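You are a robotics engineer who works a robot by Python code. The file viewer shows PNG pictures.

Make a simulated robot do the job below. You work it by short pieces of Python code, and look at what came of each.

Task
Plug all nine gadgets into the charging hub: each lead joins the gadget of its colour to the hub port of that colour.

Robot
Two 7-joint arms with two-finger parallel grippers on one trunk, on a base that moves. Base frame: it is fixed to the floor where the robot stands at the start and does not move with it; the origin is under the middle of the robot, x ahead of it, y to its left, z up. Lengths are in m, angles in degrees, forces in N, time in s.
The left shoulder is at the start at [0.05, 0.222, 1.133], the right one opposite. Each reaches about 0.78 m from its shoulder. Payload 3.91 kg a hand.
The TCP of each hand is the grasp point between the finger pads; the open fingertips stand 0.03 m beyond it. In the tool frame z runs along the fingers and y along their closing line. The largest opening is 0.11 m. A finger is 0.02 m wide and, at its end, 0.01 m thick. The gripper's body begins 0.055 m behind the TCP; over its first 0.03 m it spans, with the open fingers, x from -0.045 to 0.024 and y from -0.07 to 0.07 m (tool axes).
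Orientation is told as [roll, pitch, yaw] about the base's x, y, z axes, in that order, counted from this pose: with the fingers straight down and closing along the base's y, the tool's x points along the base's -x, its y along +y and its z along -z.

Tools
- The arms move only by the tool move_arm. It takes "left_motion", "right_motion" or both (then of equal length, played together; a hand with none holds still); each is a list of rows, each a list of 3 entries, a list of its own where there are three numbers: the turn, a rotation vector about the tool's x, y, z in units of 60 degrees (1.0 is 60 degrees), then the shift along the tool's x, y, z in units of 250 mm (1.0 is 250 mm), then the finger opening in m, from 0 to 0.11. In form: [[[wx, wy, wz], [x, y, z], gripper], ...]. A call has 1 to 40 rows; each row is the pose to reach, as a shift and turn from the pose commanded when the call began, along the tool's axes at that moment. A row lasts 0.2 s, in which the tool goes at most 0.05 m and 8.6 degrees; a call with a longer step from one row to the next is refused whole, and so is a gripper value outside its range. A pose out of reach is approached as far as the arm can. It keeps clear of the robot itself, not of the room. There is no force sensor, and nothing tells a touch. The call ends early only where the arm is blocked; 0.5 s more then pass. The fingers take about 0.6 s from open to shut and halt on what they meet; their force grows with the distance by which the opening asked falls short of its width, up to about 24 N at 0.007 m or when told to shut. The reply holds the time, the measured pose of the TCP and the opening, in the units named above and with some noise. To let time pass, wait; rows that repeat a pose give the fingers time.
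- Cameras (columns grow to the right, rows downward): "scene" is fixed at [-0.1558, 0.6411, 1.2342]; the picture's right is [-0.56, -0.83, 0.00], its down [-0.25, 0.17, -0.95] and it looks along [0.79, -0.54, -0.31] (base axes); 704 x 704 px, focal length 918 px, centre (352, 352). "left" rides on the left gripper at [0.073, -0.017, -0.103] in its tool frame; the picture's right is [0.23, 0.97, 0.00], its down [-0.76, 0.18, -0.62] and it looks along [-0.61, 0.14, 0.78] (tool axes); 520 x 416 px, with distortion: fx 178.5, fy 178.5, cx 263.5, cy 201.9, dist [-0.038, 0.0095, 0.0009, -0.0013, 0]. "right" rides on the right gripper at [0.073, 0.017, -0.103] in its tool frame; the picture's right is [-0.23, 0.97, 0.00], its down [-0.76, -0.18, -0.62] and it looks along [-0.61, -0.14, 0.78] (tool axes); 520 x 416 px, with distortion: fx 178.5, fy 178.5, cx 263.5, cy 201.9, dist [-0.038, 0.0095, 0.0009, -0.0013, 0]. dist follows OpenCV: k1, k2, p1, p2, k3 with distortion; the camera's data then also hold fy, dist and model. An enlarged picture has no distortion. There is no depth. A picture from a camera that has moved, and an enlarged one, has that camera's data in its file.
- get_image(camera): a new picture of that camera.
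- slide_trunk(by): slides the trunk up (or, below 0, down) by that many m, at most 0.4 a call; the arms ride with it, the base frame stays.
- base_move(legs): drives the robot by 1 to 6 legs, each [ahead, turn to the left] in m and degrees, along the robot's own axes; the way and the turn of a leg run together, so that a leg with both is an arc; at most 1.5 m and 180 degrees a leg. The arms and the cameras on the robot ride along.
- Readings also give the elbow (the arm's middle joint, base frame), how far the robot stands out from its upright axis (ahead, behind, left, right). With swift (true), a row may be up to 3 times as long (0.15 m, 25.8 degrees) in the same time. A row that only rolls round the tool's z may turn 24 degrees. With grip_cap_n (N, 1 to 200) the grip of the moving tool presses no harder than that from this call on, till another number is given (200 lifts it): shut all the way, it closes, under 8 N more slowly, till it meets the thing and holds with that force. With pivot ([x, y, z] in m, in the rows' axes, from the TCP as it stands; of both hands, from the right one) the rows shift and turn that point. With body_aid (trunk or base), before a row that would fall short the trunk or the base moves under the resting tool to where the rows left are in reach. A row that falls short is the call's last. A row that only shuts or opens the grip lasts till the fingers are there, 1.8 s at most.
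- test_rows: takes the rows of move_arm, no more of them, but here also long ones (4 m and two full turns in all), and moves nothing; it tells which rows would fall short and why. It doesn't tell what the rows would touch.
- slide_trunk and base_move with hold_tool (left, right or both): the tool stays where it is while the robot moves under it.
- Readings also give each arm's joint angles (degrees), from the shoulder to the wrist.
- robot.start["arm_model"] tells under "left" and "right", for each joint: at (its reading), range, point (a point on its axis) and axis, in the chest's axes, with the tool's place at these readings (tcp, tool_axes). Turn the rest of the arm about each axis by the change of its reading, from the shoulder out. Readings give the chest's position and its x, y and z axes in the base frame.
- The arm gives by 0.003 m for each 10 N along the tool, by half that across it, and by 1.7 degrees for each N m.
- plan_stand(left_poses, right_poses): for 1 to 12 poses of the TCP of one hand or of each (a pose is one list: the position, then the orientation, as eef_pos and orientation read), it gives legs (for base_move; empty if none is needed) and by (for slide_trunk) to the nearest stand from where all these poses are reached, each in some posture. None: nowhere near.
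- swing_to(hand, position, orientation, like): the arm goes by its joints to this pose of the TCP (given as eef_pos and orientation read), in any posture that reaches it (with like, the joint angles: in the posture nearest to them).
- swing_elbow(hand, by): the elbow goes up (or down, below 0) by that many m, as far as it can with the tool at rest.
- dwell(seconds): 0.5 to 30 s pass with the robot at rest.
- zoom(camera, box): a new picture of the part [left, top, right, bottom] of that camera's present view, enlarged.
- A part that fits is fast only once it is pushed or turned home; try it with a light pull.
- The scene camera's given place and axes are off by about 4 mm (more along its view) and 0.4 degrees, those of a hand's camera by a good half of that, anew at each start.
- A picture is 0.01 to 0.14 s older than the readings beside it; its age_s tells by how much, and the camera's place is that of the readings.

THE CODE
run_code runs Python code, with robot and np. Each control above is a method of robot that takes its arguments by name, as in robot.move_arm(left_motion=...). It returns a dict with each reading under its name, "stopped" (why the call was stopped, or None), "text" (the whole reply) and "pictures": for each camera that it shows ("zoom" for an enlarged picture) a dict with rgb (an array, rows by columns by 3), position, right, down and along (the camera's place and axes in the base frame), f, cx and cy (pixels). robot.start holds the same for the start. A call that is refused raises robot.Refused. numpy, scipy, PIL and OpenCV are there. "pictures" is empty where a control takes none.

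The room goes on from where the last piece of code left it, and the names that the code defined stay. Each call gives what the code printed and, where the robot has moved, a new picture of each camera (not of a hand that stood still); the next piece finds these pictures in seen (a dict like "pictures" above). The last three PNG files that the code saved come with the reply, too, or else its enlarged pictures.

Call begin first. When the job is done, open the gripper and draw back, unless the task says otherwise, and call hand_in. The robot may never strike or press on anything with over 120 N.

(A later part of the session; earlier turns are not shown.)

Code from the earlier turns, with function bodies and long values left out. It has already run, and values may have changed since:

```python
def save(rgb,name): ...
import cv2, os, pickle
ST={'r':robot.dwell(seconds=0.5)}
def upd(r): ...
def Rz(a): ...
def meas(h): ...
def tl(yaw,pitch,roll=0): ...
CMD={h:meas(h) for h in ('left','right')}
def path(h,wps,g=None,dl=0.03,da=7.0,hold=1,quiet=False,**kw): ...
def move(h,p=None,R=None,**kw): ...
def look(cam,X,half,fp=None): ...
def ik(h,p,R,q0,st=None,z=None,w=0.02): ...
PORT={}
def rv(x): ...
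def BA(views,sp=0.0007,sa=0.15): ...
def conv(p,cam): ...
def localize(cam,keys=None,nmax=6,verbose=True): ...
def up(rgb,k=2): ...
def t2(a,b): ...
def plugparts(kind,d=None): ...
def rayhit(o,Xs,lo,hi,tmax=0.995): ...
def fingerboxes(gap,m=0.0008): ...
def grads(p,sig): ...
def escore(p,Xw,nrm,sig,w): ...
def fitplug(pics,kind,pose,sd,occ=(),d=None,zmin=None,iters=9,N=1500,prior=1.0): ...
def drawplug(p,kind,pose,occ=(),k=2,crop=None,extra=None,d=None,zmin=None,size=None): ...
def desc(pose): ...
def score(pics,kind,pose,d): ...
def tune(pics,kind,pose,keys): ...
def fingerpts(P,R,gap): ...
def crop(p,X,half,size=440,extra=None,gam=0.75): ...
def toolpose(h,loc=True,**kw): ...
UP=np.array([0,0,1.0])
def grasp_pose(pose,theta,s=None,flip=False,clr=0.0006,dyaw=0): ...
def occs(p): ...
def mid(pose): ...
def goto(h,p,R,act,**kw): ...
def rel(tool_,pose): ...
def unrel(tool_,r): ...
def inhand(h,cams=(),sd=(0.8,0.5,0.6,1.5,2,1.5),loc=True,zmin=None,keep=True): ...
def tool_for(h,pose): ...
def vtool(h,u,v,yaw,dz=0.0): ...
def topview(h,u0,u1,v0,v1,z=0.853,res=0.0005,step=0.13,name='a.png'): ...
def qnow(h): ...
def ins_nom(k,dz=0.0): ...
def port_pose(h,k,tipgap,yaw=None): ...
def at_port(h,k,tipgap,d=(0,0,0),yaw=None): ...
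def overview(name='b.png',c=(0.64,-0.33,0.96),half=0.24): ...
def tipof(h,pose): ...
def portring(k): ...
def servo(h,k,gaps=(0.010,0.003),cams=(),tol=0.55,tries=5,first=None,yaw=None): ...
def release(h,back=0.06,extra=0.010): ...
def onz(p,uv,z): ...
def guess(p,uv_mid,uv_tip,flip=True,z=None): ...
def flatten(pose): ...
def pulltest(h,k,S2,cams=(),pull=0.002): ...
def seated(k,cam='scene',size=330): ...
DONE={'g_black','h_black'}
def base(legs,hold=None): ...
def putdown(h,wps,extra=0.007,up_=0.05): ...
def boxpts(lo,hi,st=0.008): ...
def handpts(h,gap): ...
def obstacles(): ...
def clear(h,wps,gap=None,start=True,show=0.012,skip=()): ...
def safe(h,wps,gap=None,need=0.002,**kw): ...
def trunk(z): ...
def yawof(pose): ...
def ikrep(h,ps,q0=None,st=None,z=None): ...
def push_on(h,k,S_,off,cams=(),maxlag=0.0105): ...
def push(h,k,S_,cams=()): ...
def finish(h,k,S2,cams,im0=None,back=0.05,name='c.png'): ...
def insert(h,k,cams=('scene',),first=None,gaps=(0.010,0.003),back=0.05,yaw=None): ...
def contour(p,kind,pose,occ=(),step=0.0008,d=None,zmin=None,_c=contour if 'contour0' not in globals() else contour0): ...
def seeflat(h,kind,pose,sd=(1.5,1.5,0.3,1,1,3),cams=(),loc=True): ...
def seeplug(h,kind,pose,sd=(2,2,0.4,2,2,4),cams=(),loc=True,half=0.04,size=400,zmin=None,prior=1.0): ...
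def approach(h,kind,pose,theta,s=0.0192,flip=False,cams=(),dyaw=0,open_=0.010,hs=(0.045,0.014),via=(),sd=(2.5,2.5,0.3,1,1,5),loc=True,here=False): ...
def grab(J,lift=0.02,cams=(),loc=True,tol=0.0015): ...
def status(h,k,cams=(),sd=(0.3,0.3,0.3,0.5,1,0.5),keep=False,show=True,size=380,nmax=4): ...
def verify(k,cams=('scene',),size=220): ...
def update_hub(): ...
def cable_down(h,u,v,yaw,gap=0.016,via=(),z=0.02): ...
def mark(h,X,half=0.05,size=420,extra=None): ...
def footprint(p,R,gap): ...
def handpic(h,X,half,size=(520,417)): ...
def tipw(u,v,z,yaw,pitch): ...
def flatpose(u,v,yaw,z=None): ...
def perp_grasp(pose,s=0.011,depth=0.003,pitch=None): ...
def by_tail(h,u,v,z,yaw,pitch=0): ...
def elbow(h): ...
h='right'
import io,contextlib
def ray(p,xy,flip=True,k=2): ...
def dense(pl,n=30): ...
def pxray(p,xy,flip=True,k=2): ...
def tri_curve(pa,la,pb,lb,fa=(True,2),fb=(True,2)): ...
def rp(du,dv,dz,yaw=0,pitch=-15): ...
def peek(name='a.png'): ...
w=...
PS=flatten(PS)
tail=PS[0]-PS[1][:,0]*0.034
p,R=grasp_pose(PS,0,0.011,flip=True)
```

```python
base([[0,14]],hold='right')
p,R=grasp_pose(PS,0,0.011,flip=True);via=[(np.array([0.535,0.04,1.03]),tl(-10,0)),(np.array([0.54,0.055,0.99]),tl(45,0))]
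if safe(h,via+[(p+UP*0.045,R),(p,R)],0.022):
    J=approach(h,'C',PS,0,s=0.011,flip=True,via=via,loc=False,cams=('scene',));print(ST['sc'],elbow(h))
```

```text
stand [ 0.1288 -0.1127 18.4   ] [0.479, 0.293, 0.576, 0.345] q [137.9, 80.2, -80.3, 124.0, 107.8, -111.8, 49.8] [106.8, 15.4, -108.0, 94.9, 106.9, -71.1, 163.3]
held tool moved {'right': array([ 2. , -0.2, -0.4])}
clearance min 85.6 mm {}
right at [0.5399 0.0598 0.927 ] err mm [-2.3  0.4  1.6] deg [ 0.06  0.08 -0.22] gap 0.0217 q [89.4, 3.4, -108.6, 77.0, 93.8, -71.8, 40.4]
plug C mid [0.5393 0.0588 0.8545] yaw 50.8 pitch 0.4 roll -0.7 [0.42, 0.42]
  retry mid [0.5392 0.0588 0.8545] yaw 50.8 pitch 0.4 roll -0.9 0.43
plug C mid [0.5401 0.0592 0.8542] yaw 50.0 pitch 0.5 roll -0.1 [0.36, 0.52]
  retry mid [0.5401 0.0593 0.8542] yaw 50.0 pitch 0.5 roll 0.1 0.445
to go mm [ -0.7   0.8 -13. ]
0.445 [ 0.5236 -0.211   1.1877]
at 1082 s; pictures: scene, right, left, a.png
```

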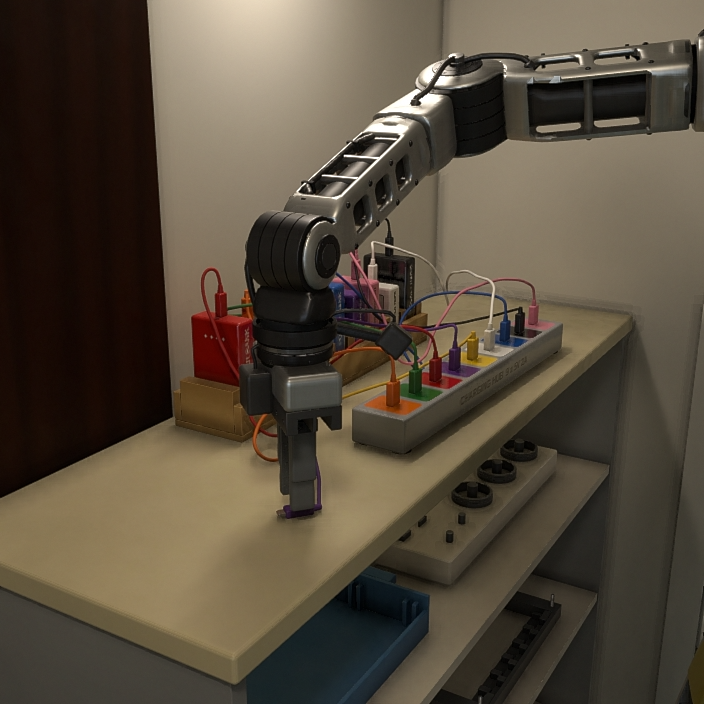

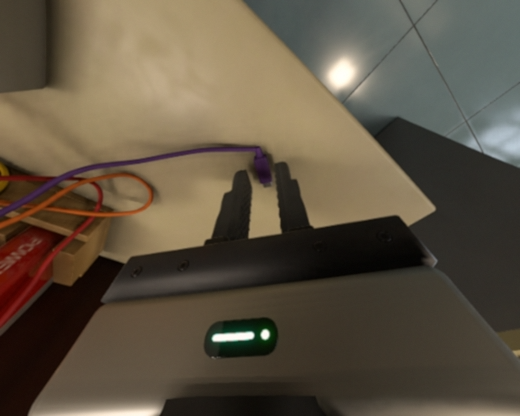

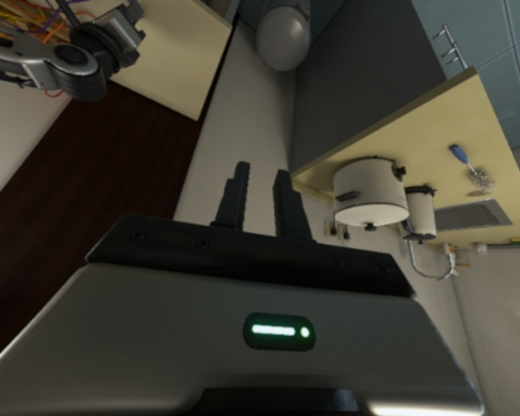

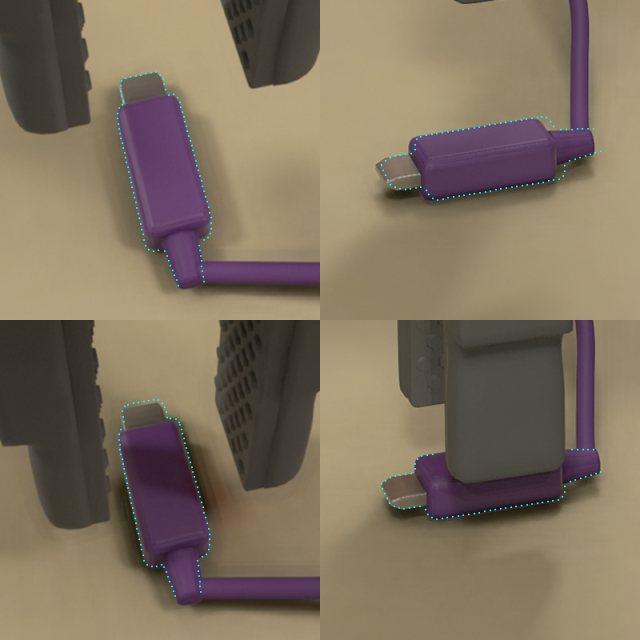

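```python
ok=grab(J,0.006,loc=False);print(ok)
if ok:
    def vt(yw,dz): m=tail+Rz(yw)@np.array([0.021,0,0]);return vtool(h,m[0],m[1],yw,dz)
    w=[vt(80,0.004),vt(113,0.003),vt(113,0.0)]
    if safe(h,w,0.022):
        putdown(h,w,extra=0.009,up_=0.07)
        m=tail+Rz(113)@np.array([0.021,0,0])
        PS,act=seeplug(h,'C',flatpose(m[0],m[1],113),(3,3,0.5,3,3,8),('scene',),loc=False,half=0.05);save(ST['im'],'a.png')
```

```text
plug C mid [0.5414 0.0579 0.8539] yaw 50.8 pitch 0.6 roll 0.7 [0.43]
  retry mid [0.5414 0.0579 0.8539] yaw 50.9 pitch 0.6 roll 0.8 0.48
  at grasp: along 0.2 side 1.0 z -0.3
gap 0.0109
plug C mid [0.541  0.058  0.8621] yaw 49.2 pitch -0.6 roll 0.2 [0.5]
in hand: front [-11.46   0.15  26.67] change [-0.16 -0.25 -0.15] axis [-1.    -0.016 -0.012] turn [ 0.1 -0.5  0.9]
finger corner behind front: 1.5 mm
True
clearance min 85.6 mm {}
right at [0.5191 0.0614 0.8814] err mm [-0.2 -1.   1. ] deg [0.05 0.13 0.  ] gap 0.0109 q [84.5, 1.8, -111.3, 77.2, 89.4, -67.8, -18.1]
plug C mid [0.5205 0.0585 0.8543] yaw 122.2 pitch -0.0 roll 0.8 [0.52, 0.62]
at 1091 s; pictures: scene, right, a.png
```

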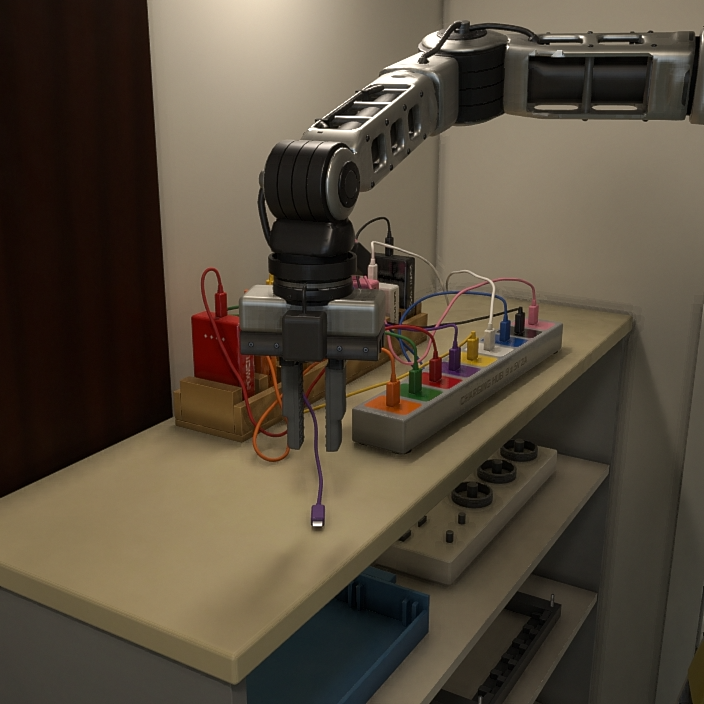

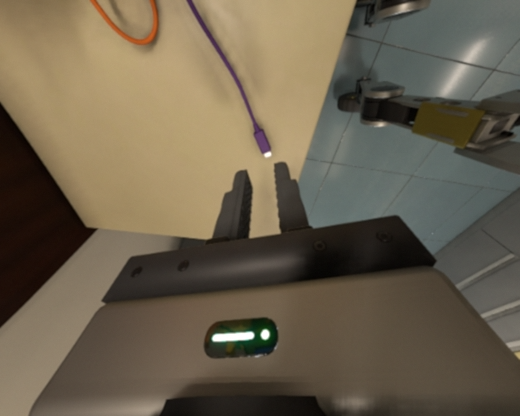

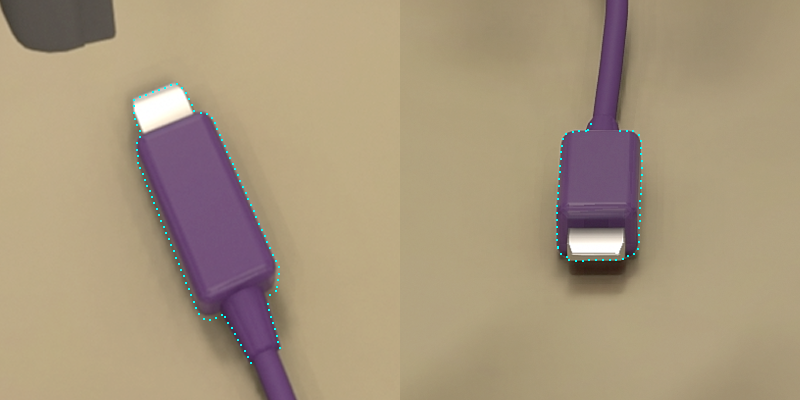

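```python
PS=flatten(PS);pg,Rg=grasp_pose(PS,45,0.0192,dyaw=-8);print(ik(h,pg,Rg,[90,10,-110,80,110,-50,120]))
via=[(np.array([0.52,0.06,1.02]),tl(90,0)),(np.array([0.52,0.055,1.02]),tl(10,0)),(np.array([0.525,0.05,0.99]),tl(-55,20))]
if safe(h,via+[(pg+UP*0.045,Rg),(pg,Rg)],0.023):
    path(h,via,dl=0.03,g=0.023);print(elbow(h))
    if ST['ok']: J=approach(h,'C',PS,45,dyaw=-8,open_=0.011,loc=False);print(ST['sc'],elbow(h))
```

```text
(array([  74.,   27., -106.,   87.,  118.,  -34.,  119.]), 0.0, array([ 0.531, -0.34 ,  1.132]))
clearance min 36.7 mm {}
right at [0.5238 0.0495 0.9896] err mm [-1.2 -0.5 -0.4] deg [ 0.05 -0.08  0.07] gap 0.0229 q [98.4, 16.2, -109.5, 90.1, 112.0, -57.2, 138.7]
[ 0.5365 -0.2802  1.2503]
right at [0.5287 0.0406 0.9252] err mm [-0.9  0.2  1.5] deg [ 0.18 -0.15 -0.04] gap 0.0229 q [77.9, 29.9, -103.0, 92.3, 114.8, -36.5, 126.7]
plug C mid [0.5214 0.0578 0.8537] yaw 122.3 pitch 0.3 roll 0.4 [0.63]
plug C mid [0.5195 0.0576 0.8537] yaw 122.3 pitch 0.3 roll 1.1 [0.55]
to go mm [ -0.4  -0.6 -11.7]
0.55 [ 0.5286 -0.3415  1.1332]
at 1099 s; pictures: scene, right, a.png
```

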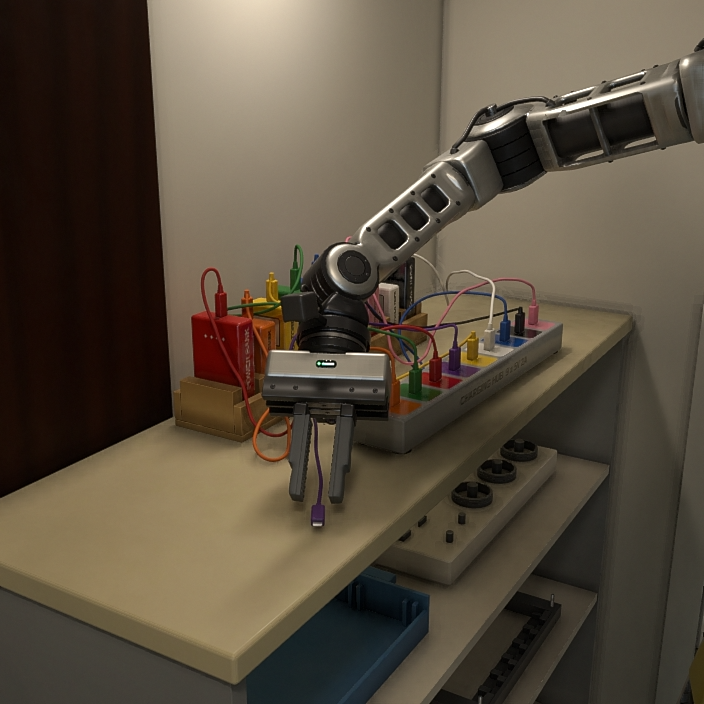

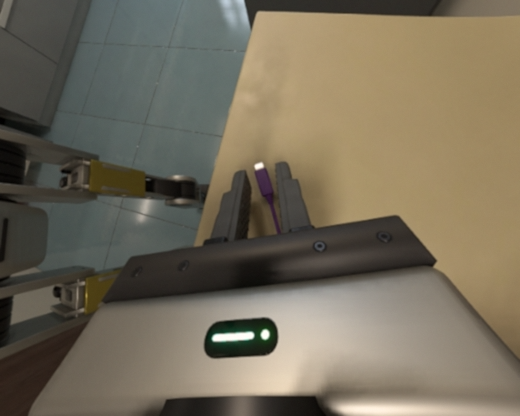

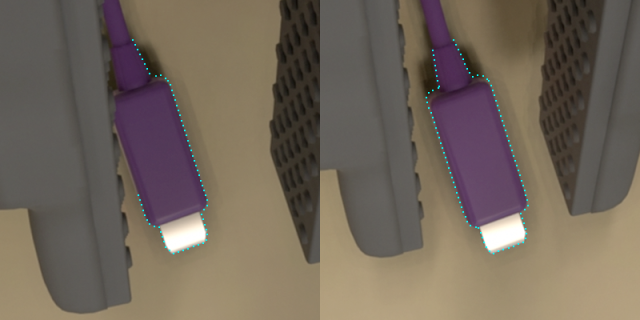

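```python
ok=grab(J,0.03,loc=False);print(ok)
k='g_purple'
if ok:
    w=[(np.array([0.535,0.02,0.99]),tl(-55,28)),(np.array([0.56,-0.05,1.09]),tl(-25,0)),(np.array([0.59,-0.15,1.13]),tl(5,-25)),(np.array([0.60,-0.20,1.08]),tl(10,-42))]
    if safe(h,w+[at_port(h,k,0.06,(-0.04,0.01,0)),at_port(h,k,0.03),at_port(h,k,-0.010)],need=-0.001):
        path(h,w,dl=0.02,hold=2);print(elbow(h));overview(c=(0.66,-0.22,0.98),half=0.18)
```

```text
plug C mid [0.5198 0.0579 0.8536] yaw 122.2 pitch 0.3 roll 1.2 [0.49]
  at grasp: along 0.8 side 0.5 z -0.7
gap 0.0111
plug C mid [0.5212 0.0579 0.8847] yaw 114.6 pitch 0.5 roll 0.5 [0.61]
in hand: front [ 6.48  0.05 42.97] change [ 0.66 -0.35  0.9 ] axis [ 0.702 -0.007  0.712] turn [ 0.7 -0.4  0.1]
finger corner behind front: 6.8 mm
True
clearance min 3.4 mm {('finger', 'purple'): (3.4, 0.99)}
right at [ 0.5989 -0.2009  1.0788] err mm [-1.1 -0.9 -1.2] deg [ 0.02 -0.1   0.  ] gap 0.011 q [119.3, 61.6, -121.6, 138.7, 51.6, -74.0, 92.6]
[ 0.4624 -0.5035  1.2864]
at 1108 s; pictures: scene, right, a.png, b.png
```

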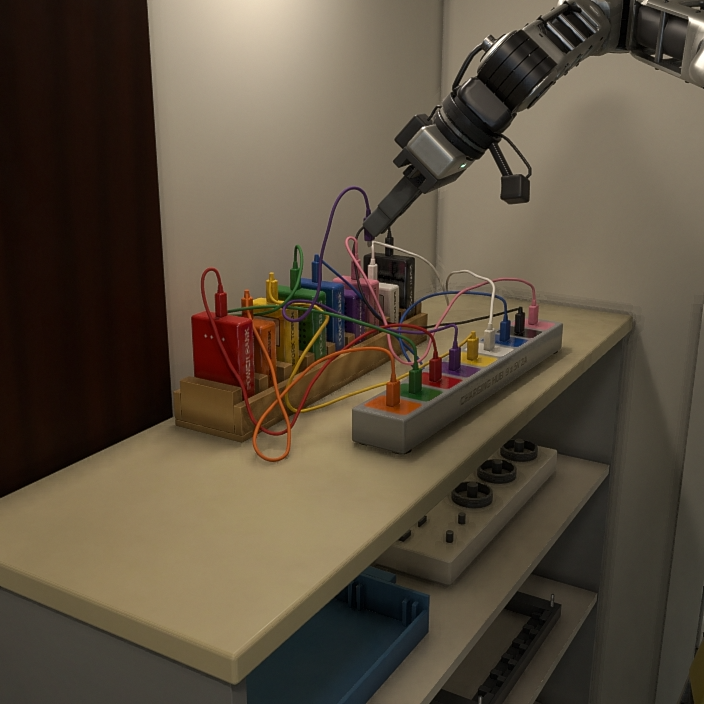

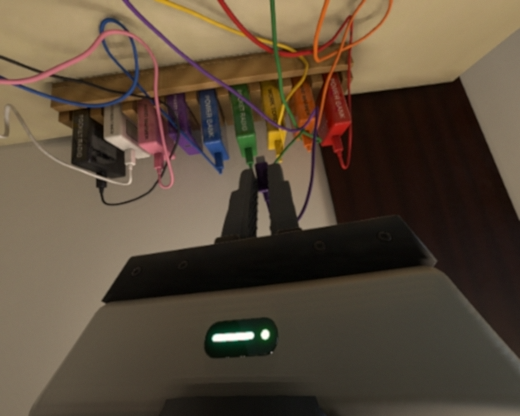

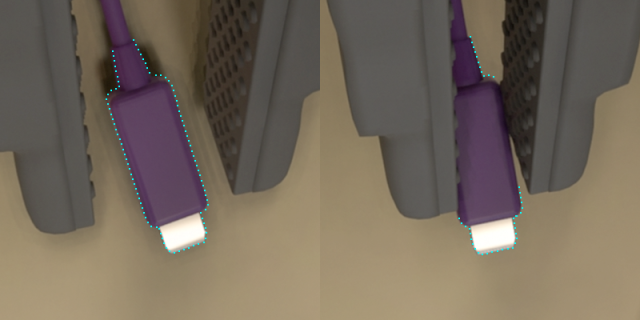

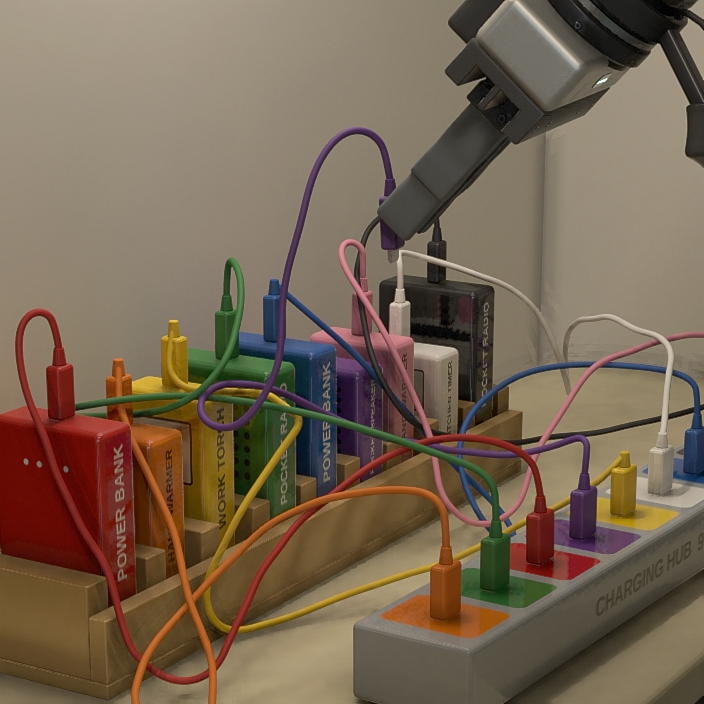

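```python
w=[at_port(h,k,0.08,(-0.06,0.03,0)),at_port(h,k,0.065,(-0.015,0.004,0)),at_port(h,k,0.055,(0,0.003,0))]
if safe(h,w):
    path(h,w,dl=0.015,hold=2);print(elbow(h))
    f0=inhand(h,('scene',),sd=(1.0,0.4,1.0,1.5,2.5,1.5))
    a=handpic(h,PORT[k]+UP*0.03,0.06,(520,417));b=cv2.resize(look('scene',PORT[k]+UP*0.03,0.07)['rgb'],(417,417));save(np.hstack([a,b]),'b.png')
```

```text
clearance min 29.5 mm {}
right at [ 0.7049 -0.2966  1.0481] err mm [-0.5  0.5 -1.4] deg [0.09 0.07 0.15] gap 0.011 q [113.1, 73.1, -123.2, 119.9, 45.5, -60.9, 78.8]
[ 0.4266 -0.5457  1.2497]
plug C mid [ 0.7295 -0.2959  1.0273] yaw 148.1 pitch 89.2 roll -31.8 [0.53, 0.52]
in hand: front [ 7.    0.35 41.7 ] change [ 0.52  0.3  -1.27] axis [ 0.71  -0.001  0.704] turn [0.3 0.7 0.8]
at 1111 s; pictures: scene, right, a.png, b.png
```

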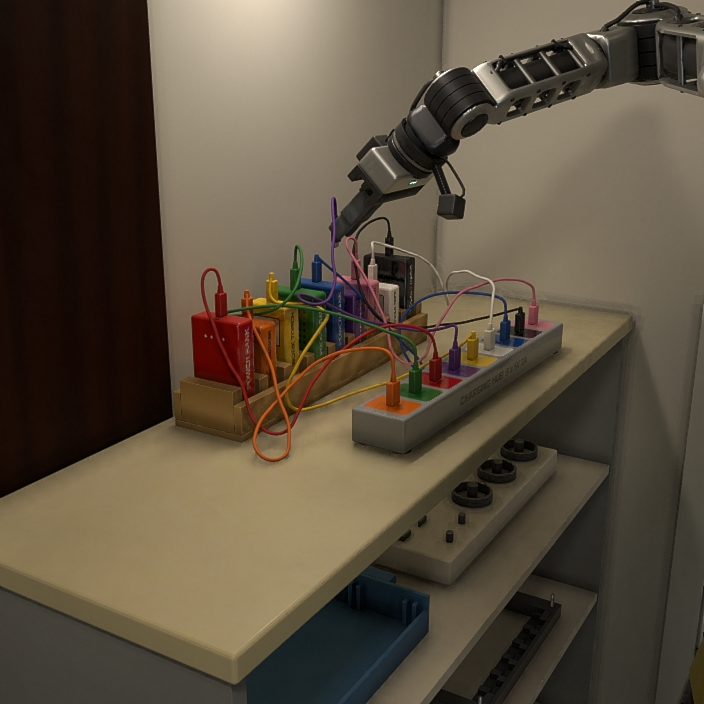

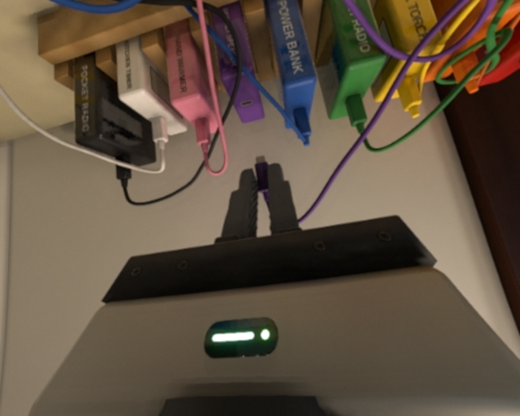

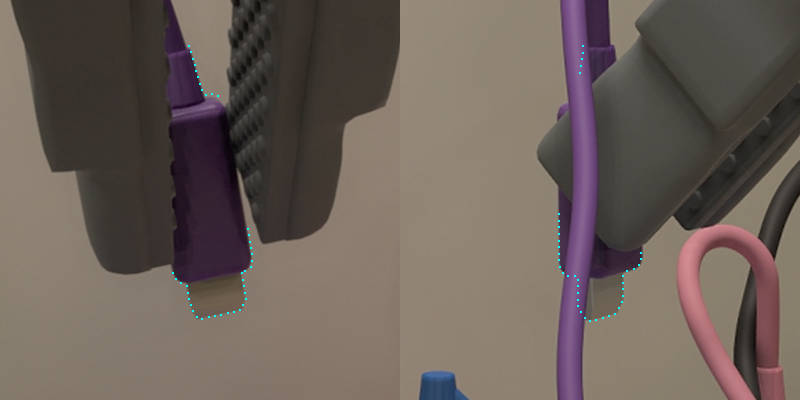

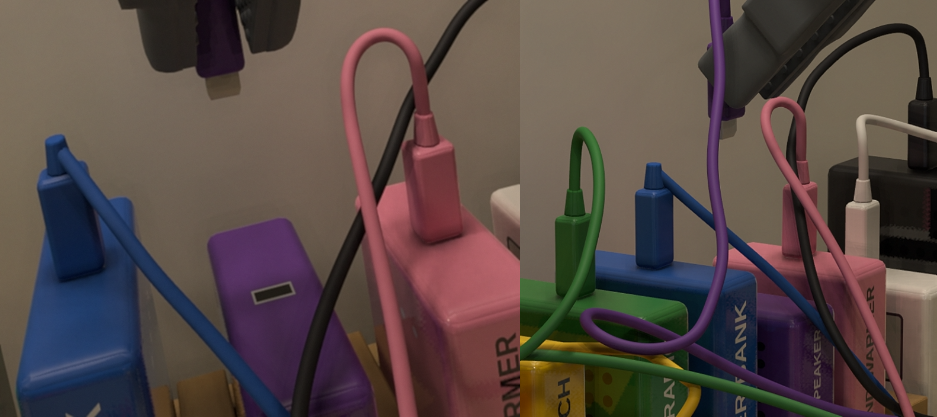

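```python
path(h,[at_port(h,k,0.025,(0,0.002,0))],dl=0.008,hold=2)
f0=inhand(h,('scene',),sd=(0.7,0.3,0.7,1,1.5,1));im_f=ST['im']
S_=servo(h,k,(0.012,0.003),('scene',),first=f0);save(im_f,'b.png')
```

```text
right at [ 0.7055 -0.2972  1.0185] err mm [-0.8  1.3 -0.1] deg [0.29 0.15 0.21] gap 0.011 q [107.9, 72.4, -124.3, 118.9, 38.7, -57.3, 82.9]
plug C mid [ 0.7307 -0.2952  0.9967] yaw 113.0 pitch 89.7 roll -67.7 [0.58, 0.52]
in hand: front [ 6.47  0.2  43.13] change [-0.53 -0.15  1.43] axis [ 0.712 -0.001  0.702] turn [0.2 0.2 0.2]
tip-port [ 0.78 -1.52 12.78] front z 19.48 rot [-0.3 -0.3 -0.1] fit moved [-0.1 -0.   0. ] [0.59, 0.57] 1
tip-port [ 1.04 -0.88  3.37] front z 10.07 rot [-0.1 -0.2 -0.2] fit moved [-0.4 -0.2 -0.6] [0.69] 0
tip-port [ 0.35 -0.09  3.22] front z 9.92 rot [-0.2 -0.2 -0.1] fit moved [ 0.2  0.2 -1. ] [0.68] 0
at 1115 s; pictures: scene, right, a.png, b.png
```

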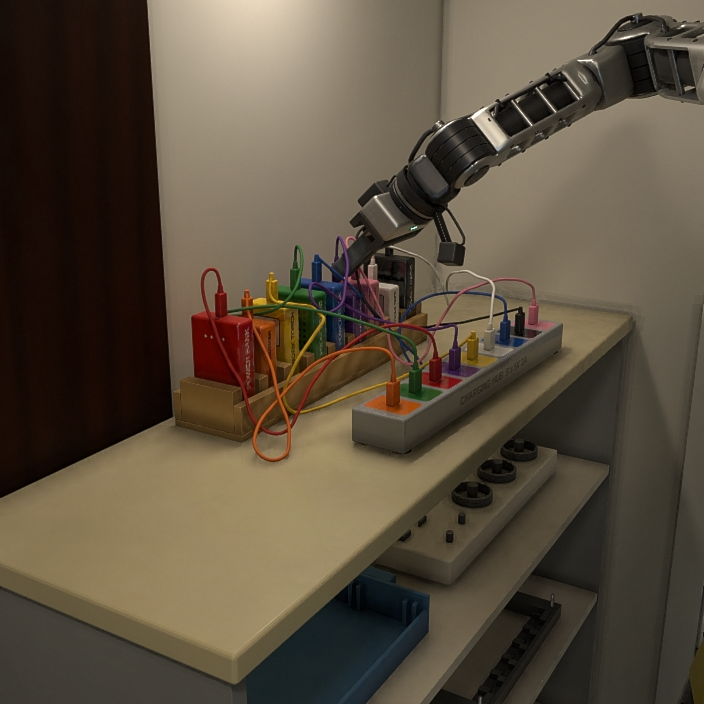

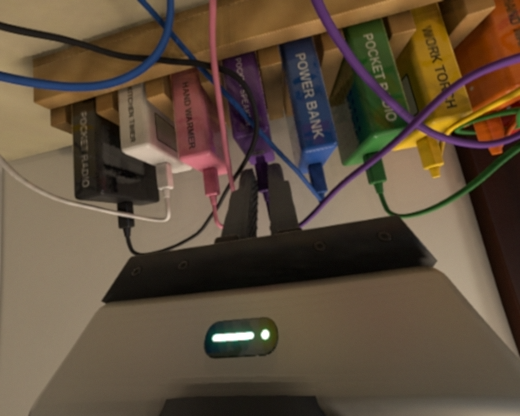

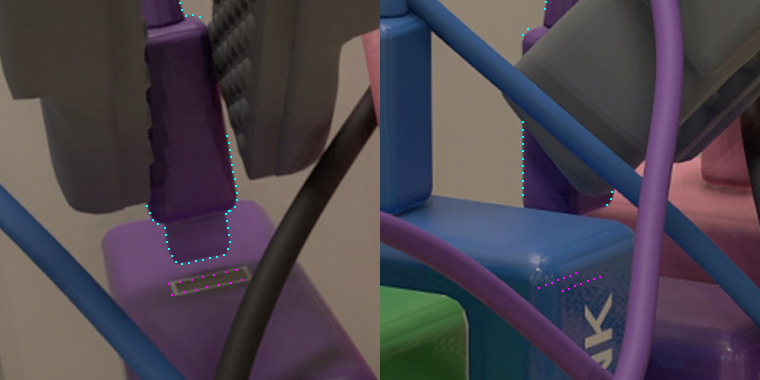

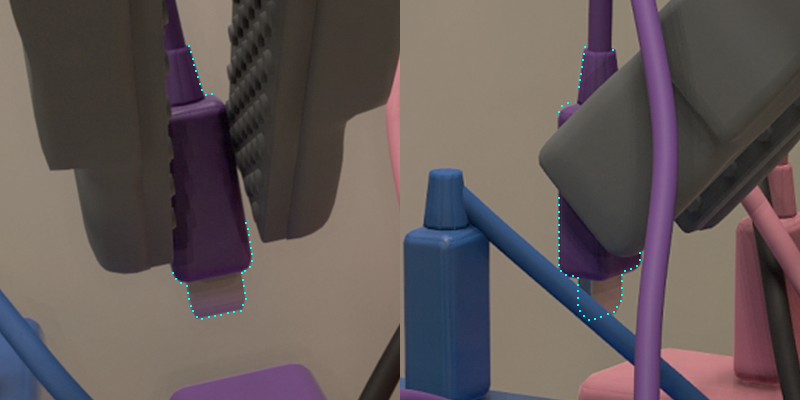

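```python
move(h,CMD[h][0]+np.array([-0.0003,-0.0004,0]),dl=0.001,hold=2,quiet=True)
S_=status(h,k,('scene',));im0=ST['im'];save(im0,'b.png')
if np.abs((tipof(h,S_[0])-PORT[k])[:2]).max()<0.0009: S2=push(h,k,S_,('scene',))
```

```text
tip-port [-1.34  0.39  2.12] front z 8.82 rot [-0.2 -0.1 -0.2] fit moved [ 0.6  0.4 -0.2] [0.66] 0
at 1115 s; pictures: scene, a.png, b.png
```

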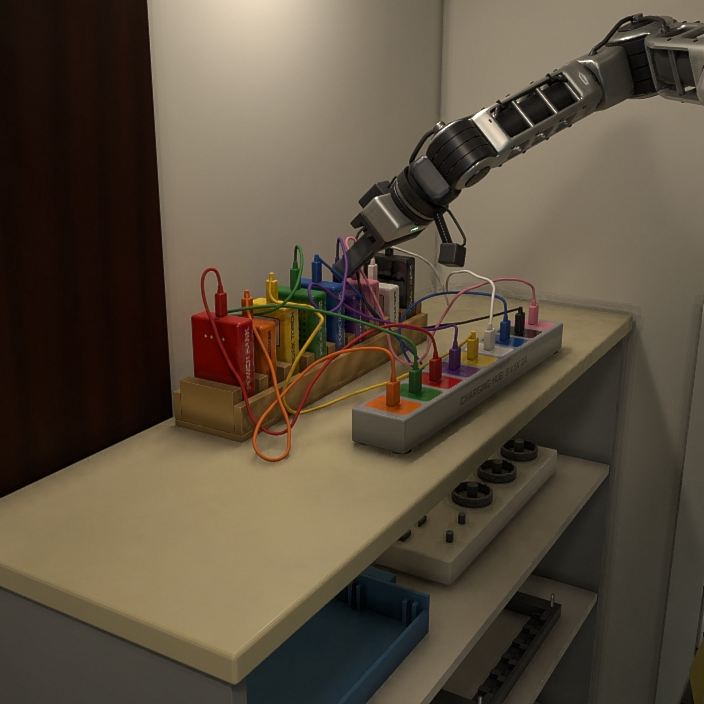

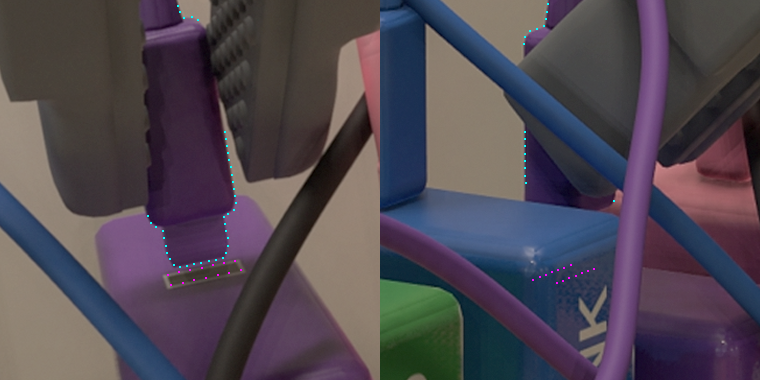

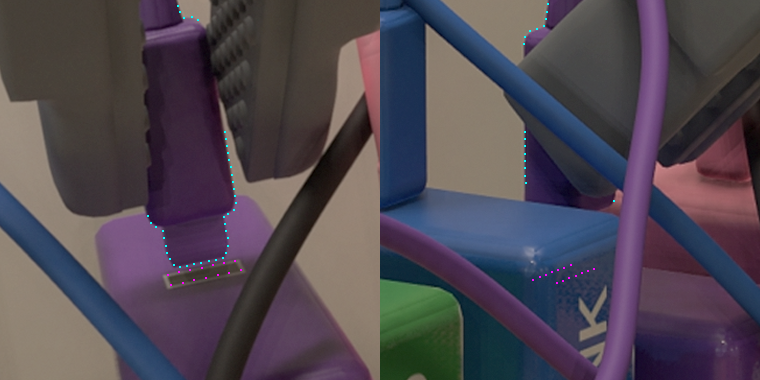

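```python
for t in range(6):
    e=tipof(h,S_[0])-PORT[k]
    if np.abs(e[:2]).max()<0.00065: break
    d=PORT[k]+UP*0.0025-tipof(h,S_[0]);move(h,CMD[h][0]+d*0.6,dl=0.004,hold=3,quiet=True);S_=status(h,k,('scene',))
im0=ST['im'];save(im0,'b.png');S2=None
if np.abs((tipof(h,S_[0])-PORT[k])[:2]).max()<0.0007: S2=push(h,k,S_,('scene',))
```

```text
tip-port [ 0.01 -1.24  2.98] front z 9.68 rot [-0.1 -0.4 -0.1] fit moved [-0.1 -0.1  0.2] [0.66] 0
tip-port [ 0.6  -0.2   1.87] front z 8.57 rot [-0.2 -0.3 -0. ] fit moved [-0.3 -0.2 -0.1] [0.67] 0
tip-port [ 0.21  0.15 -1.38] front z 5.32 rot [-0.  -0.2 -0.2] fit moved [0.2 0.1 0.2] [0.64] 0
  lag 3.0 front 5.32
tip-port [ 0.02  0.04 -3.76] front z 2.94 rot [-0.1 -0.3 -0.2] fit moved [0.1 0.  0.8] [0.51] 0
  lag 5.0 front 2.94
tip-port [-0.02  0.03 -6.53] front z 0.17 rot [-0.1 -0.5 -0.2] fit moved [0.  0.  0.1] [0.5] 0
  lag 6.6 front 0.17
tip-port [-0.07  0.05 -6.88] front z -0.18 rot [-0.3 -0.6 -0.3] fit moved [-0.   0.1  0. ] [0.51] 0
  lag 7.6 front -0.18
at 1121 s; pictures: scene, right, b.png, a.png
```

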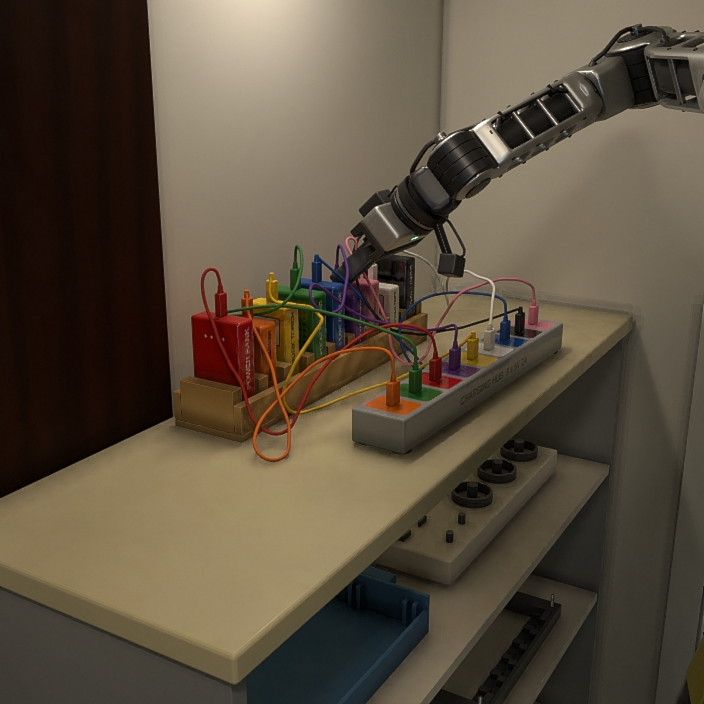

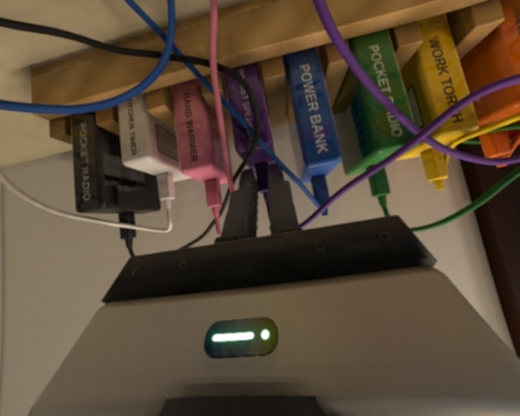

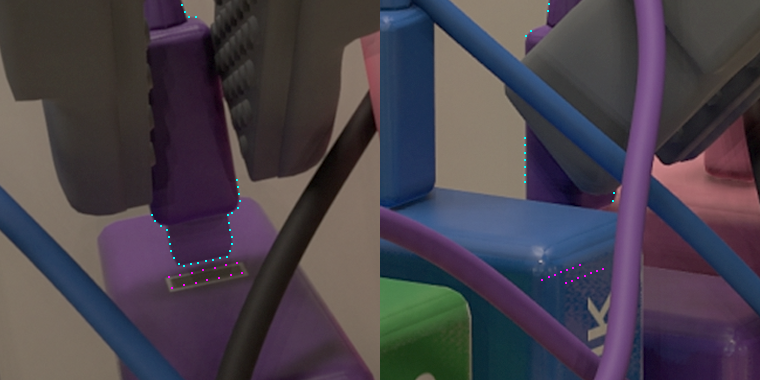

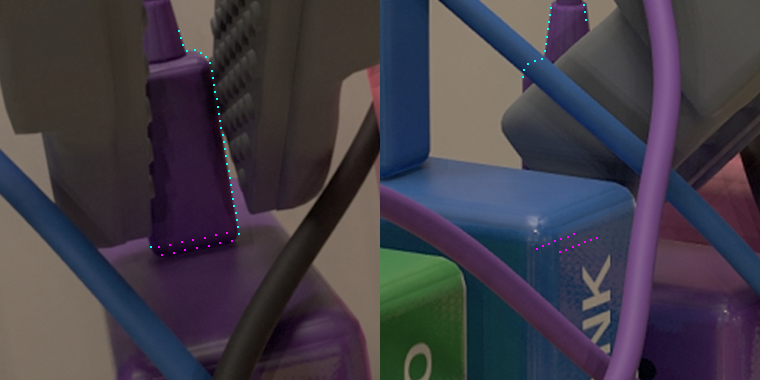

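```python
ok=finish(h,k,S2,('scene',),im0,back=0.07);print(ok)
if ok: save(np.hstack([verify(k,('scene',),size=330),handpic(h,PORT[k]+UP*0.012,0.03,(412,330))]),'a.png')
```

```text
tip-port [-0.35 -0.33 -5.75] front z 0.95 rot [-0.1 -0.7 -0.2] fit moved [-0.4 -0.3 -0.3] [0.52] 0
pull: plug rose 1.12, lag -0.8
True
g_purple front [ 0.37  0.27 -0.26] [0.62]
at 1129 s; pictures: scene, right, c.png, a.png
```

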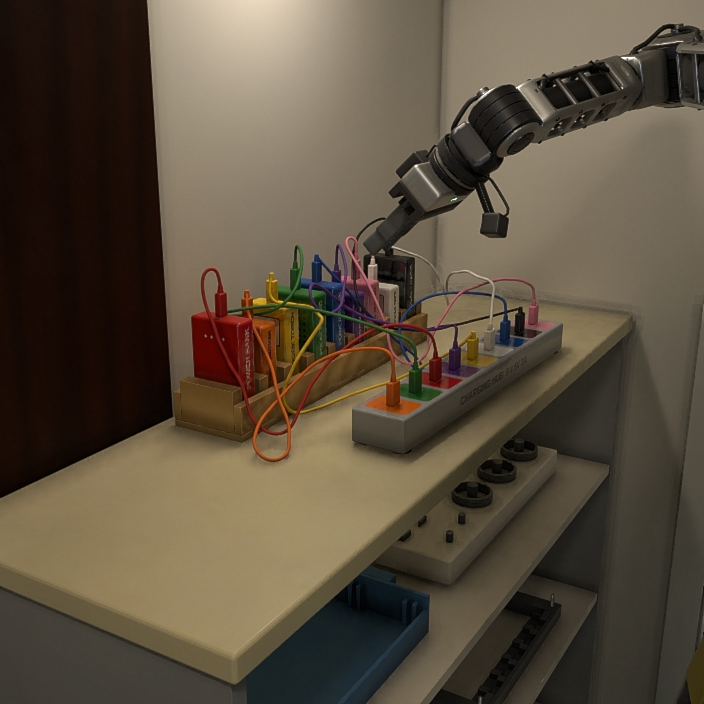

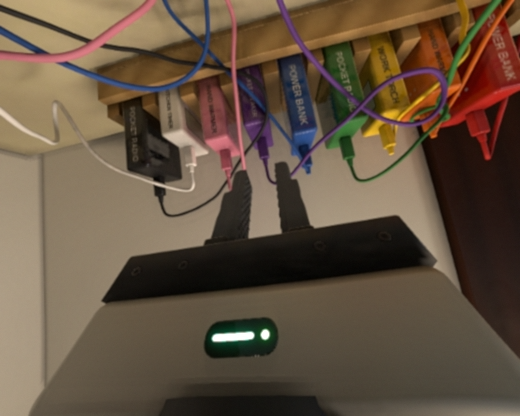

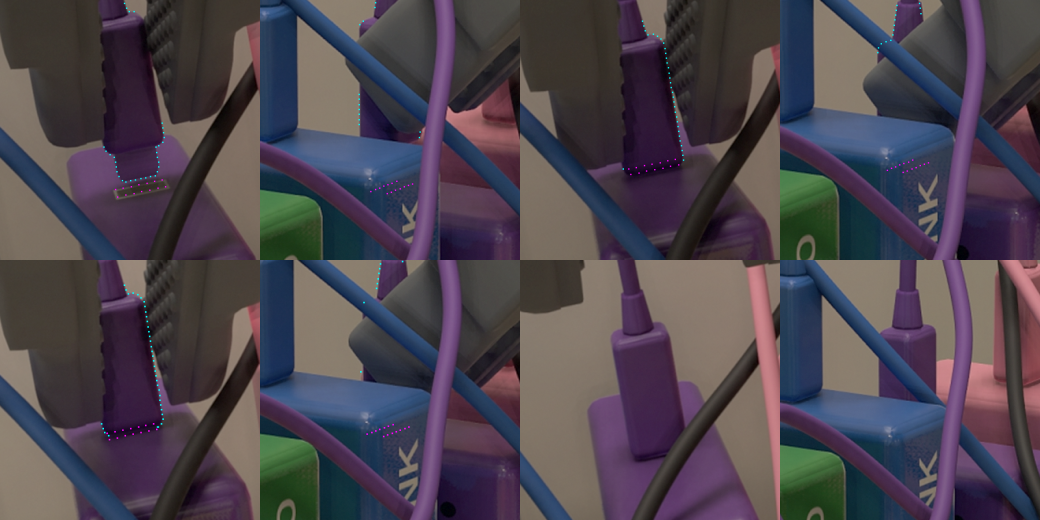

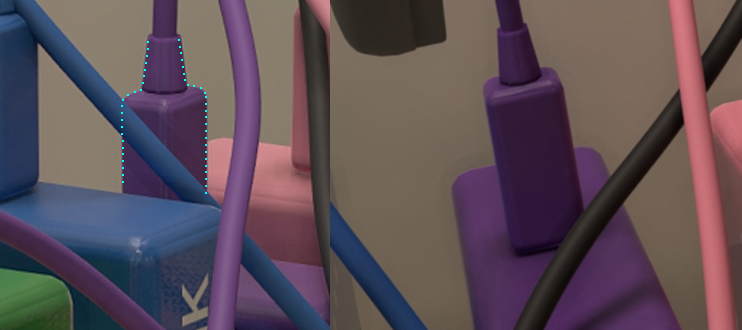

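```python
w=[(np.array([0.63,-0.30,1.09]),tl(0,-40)),(np.array([0.58,-0.32,1.18]),tl(0,-25))]
if safe(h,w): path(h,w,dl=0.025,g=0.04)
upd(robot.dwell(seconds=3))
G=['red','orange','yellow','green','blue','purple','pink','white','black'];Hh=['orange','green','red','purple','yellow','white','blue','black','pink']
ims=[verify('g_'+c,('scene',),size=200) for c in G];ims2=[verify('h_'+c,('scene',),size=200) for c in Hh]
blank=np.zeros_like(ims[0])
save(np.vstack([np.hstack(ims[:5]),np.hstack(ims[5:]+[blank])]),'a.png');save(np.vstack([np.hstack(ims2[:5]),np.hstack(ims2[5:]+[blank])]),'b.png');print(len(DONE))
```

```text
clearance min 51.7 mm {}
right at [ 0.5783 -0.3198  1.1796] err mm [-1.7  0.2 -0.4] deg [ 0.  -0.3  0.2] gap 0.0398 q [125.4, 81.1, -95.2, 128.9, 89.9, -99.2, 63.9]
g_red front [-0.16 -0.09 -0.46] [0.74]
g_orange front [ 0.29  0.29 -0.56] [0.57]
g_yellow front [ 0.31  0.25 -0.31] [0.66]
g_green front [-0.17 -0.06 -0.51] [0.59]
g_blue front [-0.08 -0.02 -0.46] [0.65]
g_purple front [ 0.36  0.28 -0.26] [0.62]
g_pink front [-0.2  -0.11 -0.16] [0.47]
g_white front [ 0.3   0.21 -0.11] [0.78]
g_black front [ 0.49  0.3  -0.4 ] [0.69]
h_orange front [-0.1   0.01 -0.38] [0.66]
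h_green front [-0.2  -0.04 -0.39] [0.68]
h_red front [ 0.27  0.17 -0.27] [0.71]
h_purple front [ 0.01  0.07 -0.41] [0.71]
h_yellow front [ 0.01  0.03 -0.45] [0.66]
h_white front [ 0.1   0.11 -0.38] [0.42]
h_blue front [ 0.71  0.36 -0.4 ] [0.68]
h_black front [ 0.84  0.37 -0.38] [0.76]
h_pink front [ 1.04  0.44 -0.19] [0.5]
18
at 1134 s; pictures: scene, right, a.png, b.png
```

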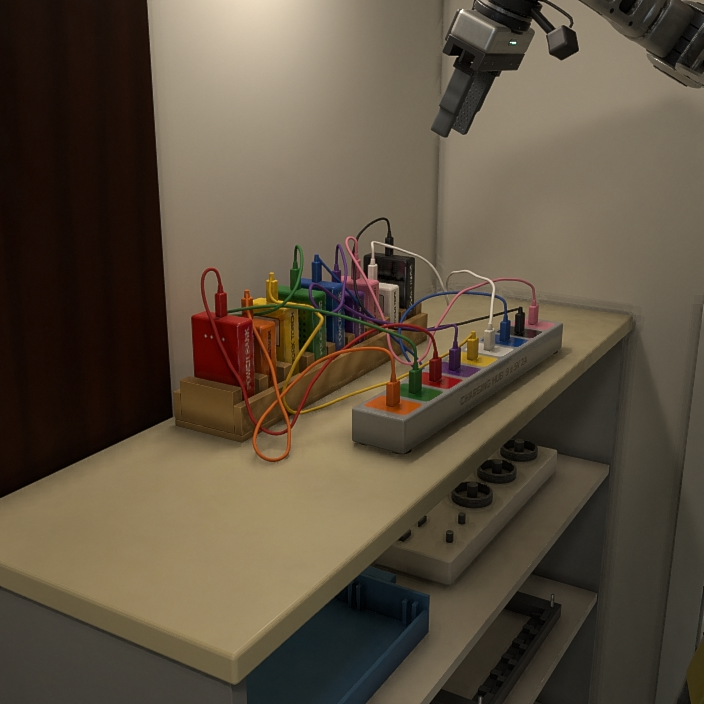

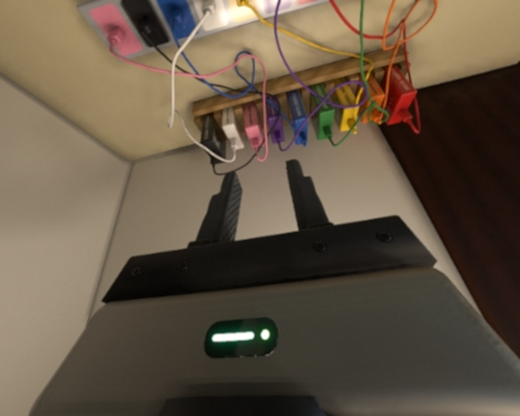

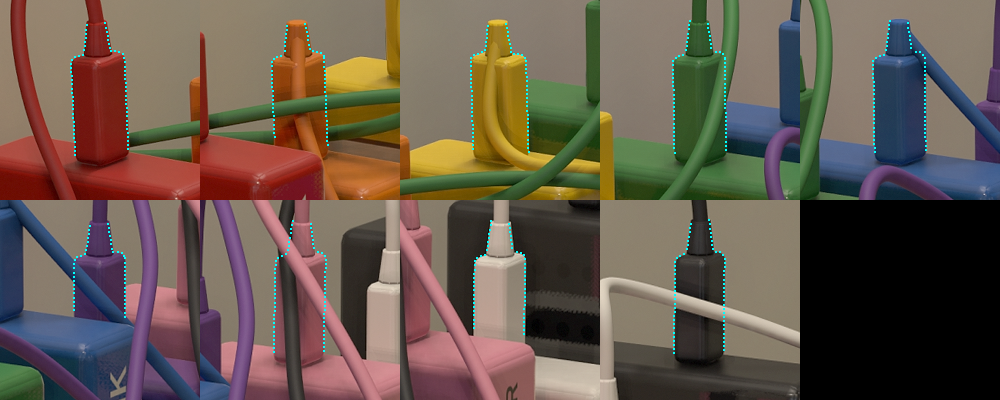

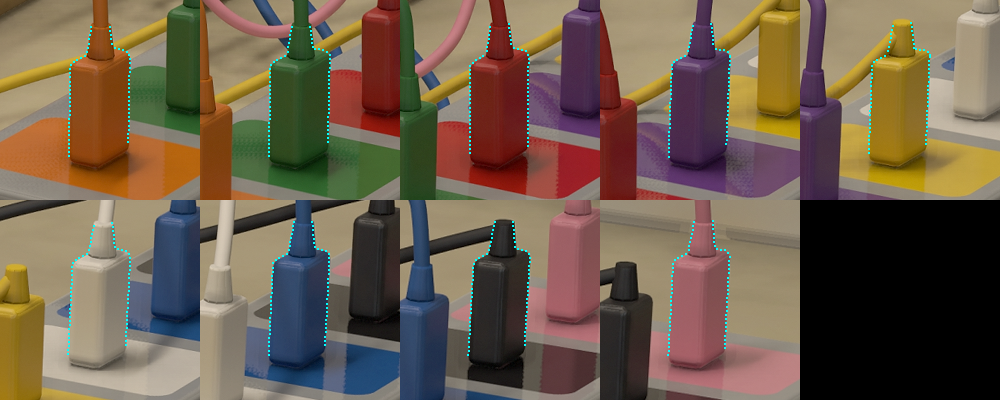

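```python
w=[(np.array([0.52,-0.36,1.27]),tl(0,-25)),(np.array([0.49,-0.40,1.32]),tl(0,-25))]
if safe(h,w,0.08): path(h,w,dl=0.03,g=0.08,hold=2)
move('left',g=0.08,hold=3)
upd(robot.dwell(seconds=4))
for f in ('a.png','c.png'):
    if os.path.exists(f): os.remove(f)
overview(c=(0.64,-0.25,0.94),half=0.25)
print(meas('left')[0],meas('right')[0],elbow('left'),elbow('right'))
_=[verify(p_+c,('scene',),size=100) for p_ in('g_','h_') for c in G]
```

```text
right hand would fall short: row 2 (row 2: joint 1, 6 at its end (1 is at the shoulder); short by 0.06 m and 0.0 degrees; another posture of the arm reaches the last pose; with body_aid the robot looks for a place from which the rows are in reach)
clearance min 202.3 mm {}
left at [0.3106 0.2977 1.296 ] err mm [ 1.2 -1.  -0.1] deg [-0.08 -0.03 -0.05] gap 0.08 q [138.3, 79.6, -80.0, 123.2, 108.0, -112.3, 49.8]
[0.3106 0.2977 1.296 ] [ 0.5785 -0.3196  1.1794] [0.0558 0.3981 1.2711] [ 0.3891 -0.5691  1.2485]
g_red front [-0.17 -0.08 -0.46] [0.74]
g_orange front [ 0.3   0.29 -0.54] [0.57]
g_yellow front [ 0.32  0.25 -0.31] [0.66]
g_green front [-0.16 -0.07 -0.51] [0.59]
g_blue front [-0.09 -0.01 -0.45] [0.65]
g_purple front [ 0.38  0.27 -0.25] [0.62]
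g_pink front [-0.2  -0.11 -0.15] [0.47]
g_white front [ 0.34  0.18 -0.1 ] [0.79]
g_black front [ 0.49  0.29 -0.4 ] [0.69]
h_red front [ 0.28  0.16 -0.27] [0.71]
h_orange front [-0.1   0.01 -0.38] [0.66]
h_yellow front [ 0.01  0.03 -0.45] [0.66]
h_green front [-0.2  -0.04 -0.39] [0.68]
h_blue front [ 0.72  0.35 -0.41] [0.68]
h_purple front [ 0.01  0.07 -0.41] [0.71]
h_pink front [ 1.04  0.44 -0.19] [0.5]
h_white front [ 0.09  0.11 -0.38] [0.42]
h_black front [ 0.84  0.36 -0.38] [0.76]
at 1139 s; pictures: scene, left, b.png
```

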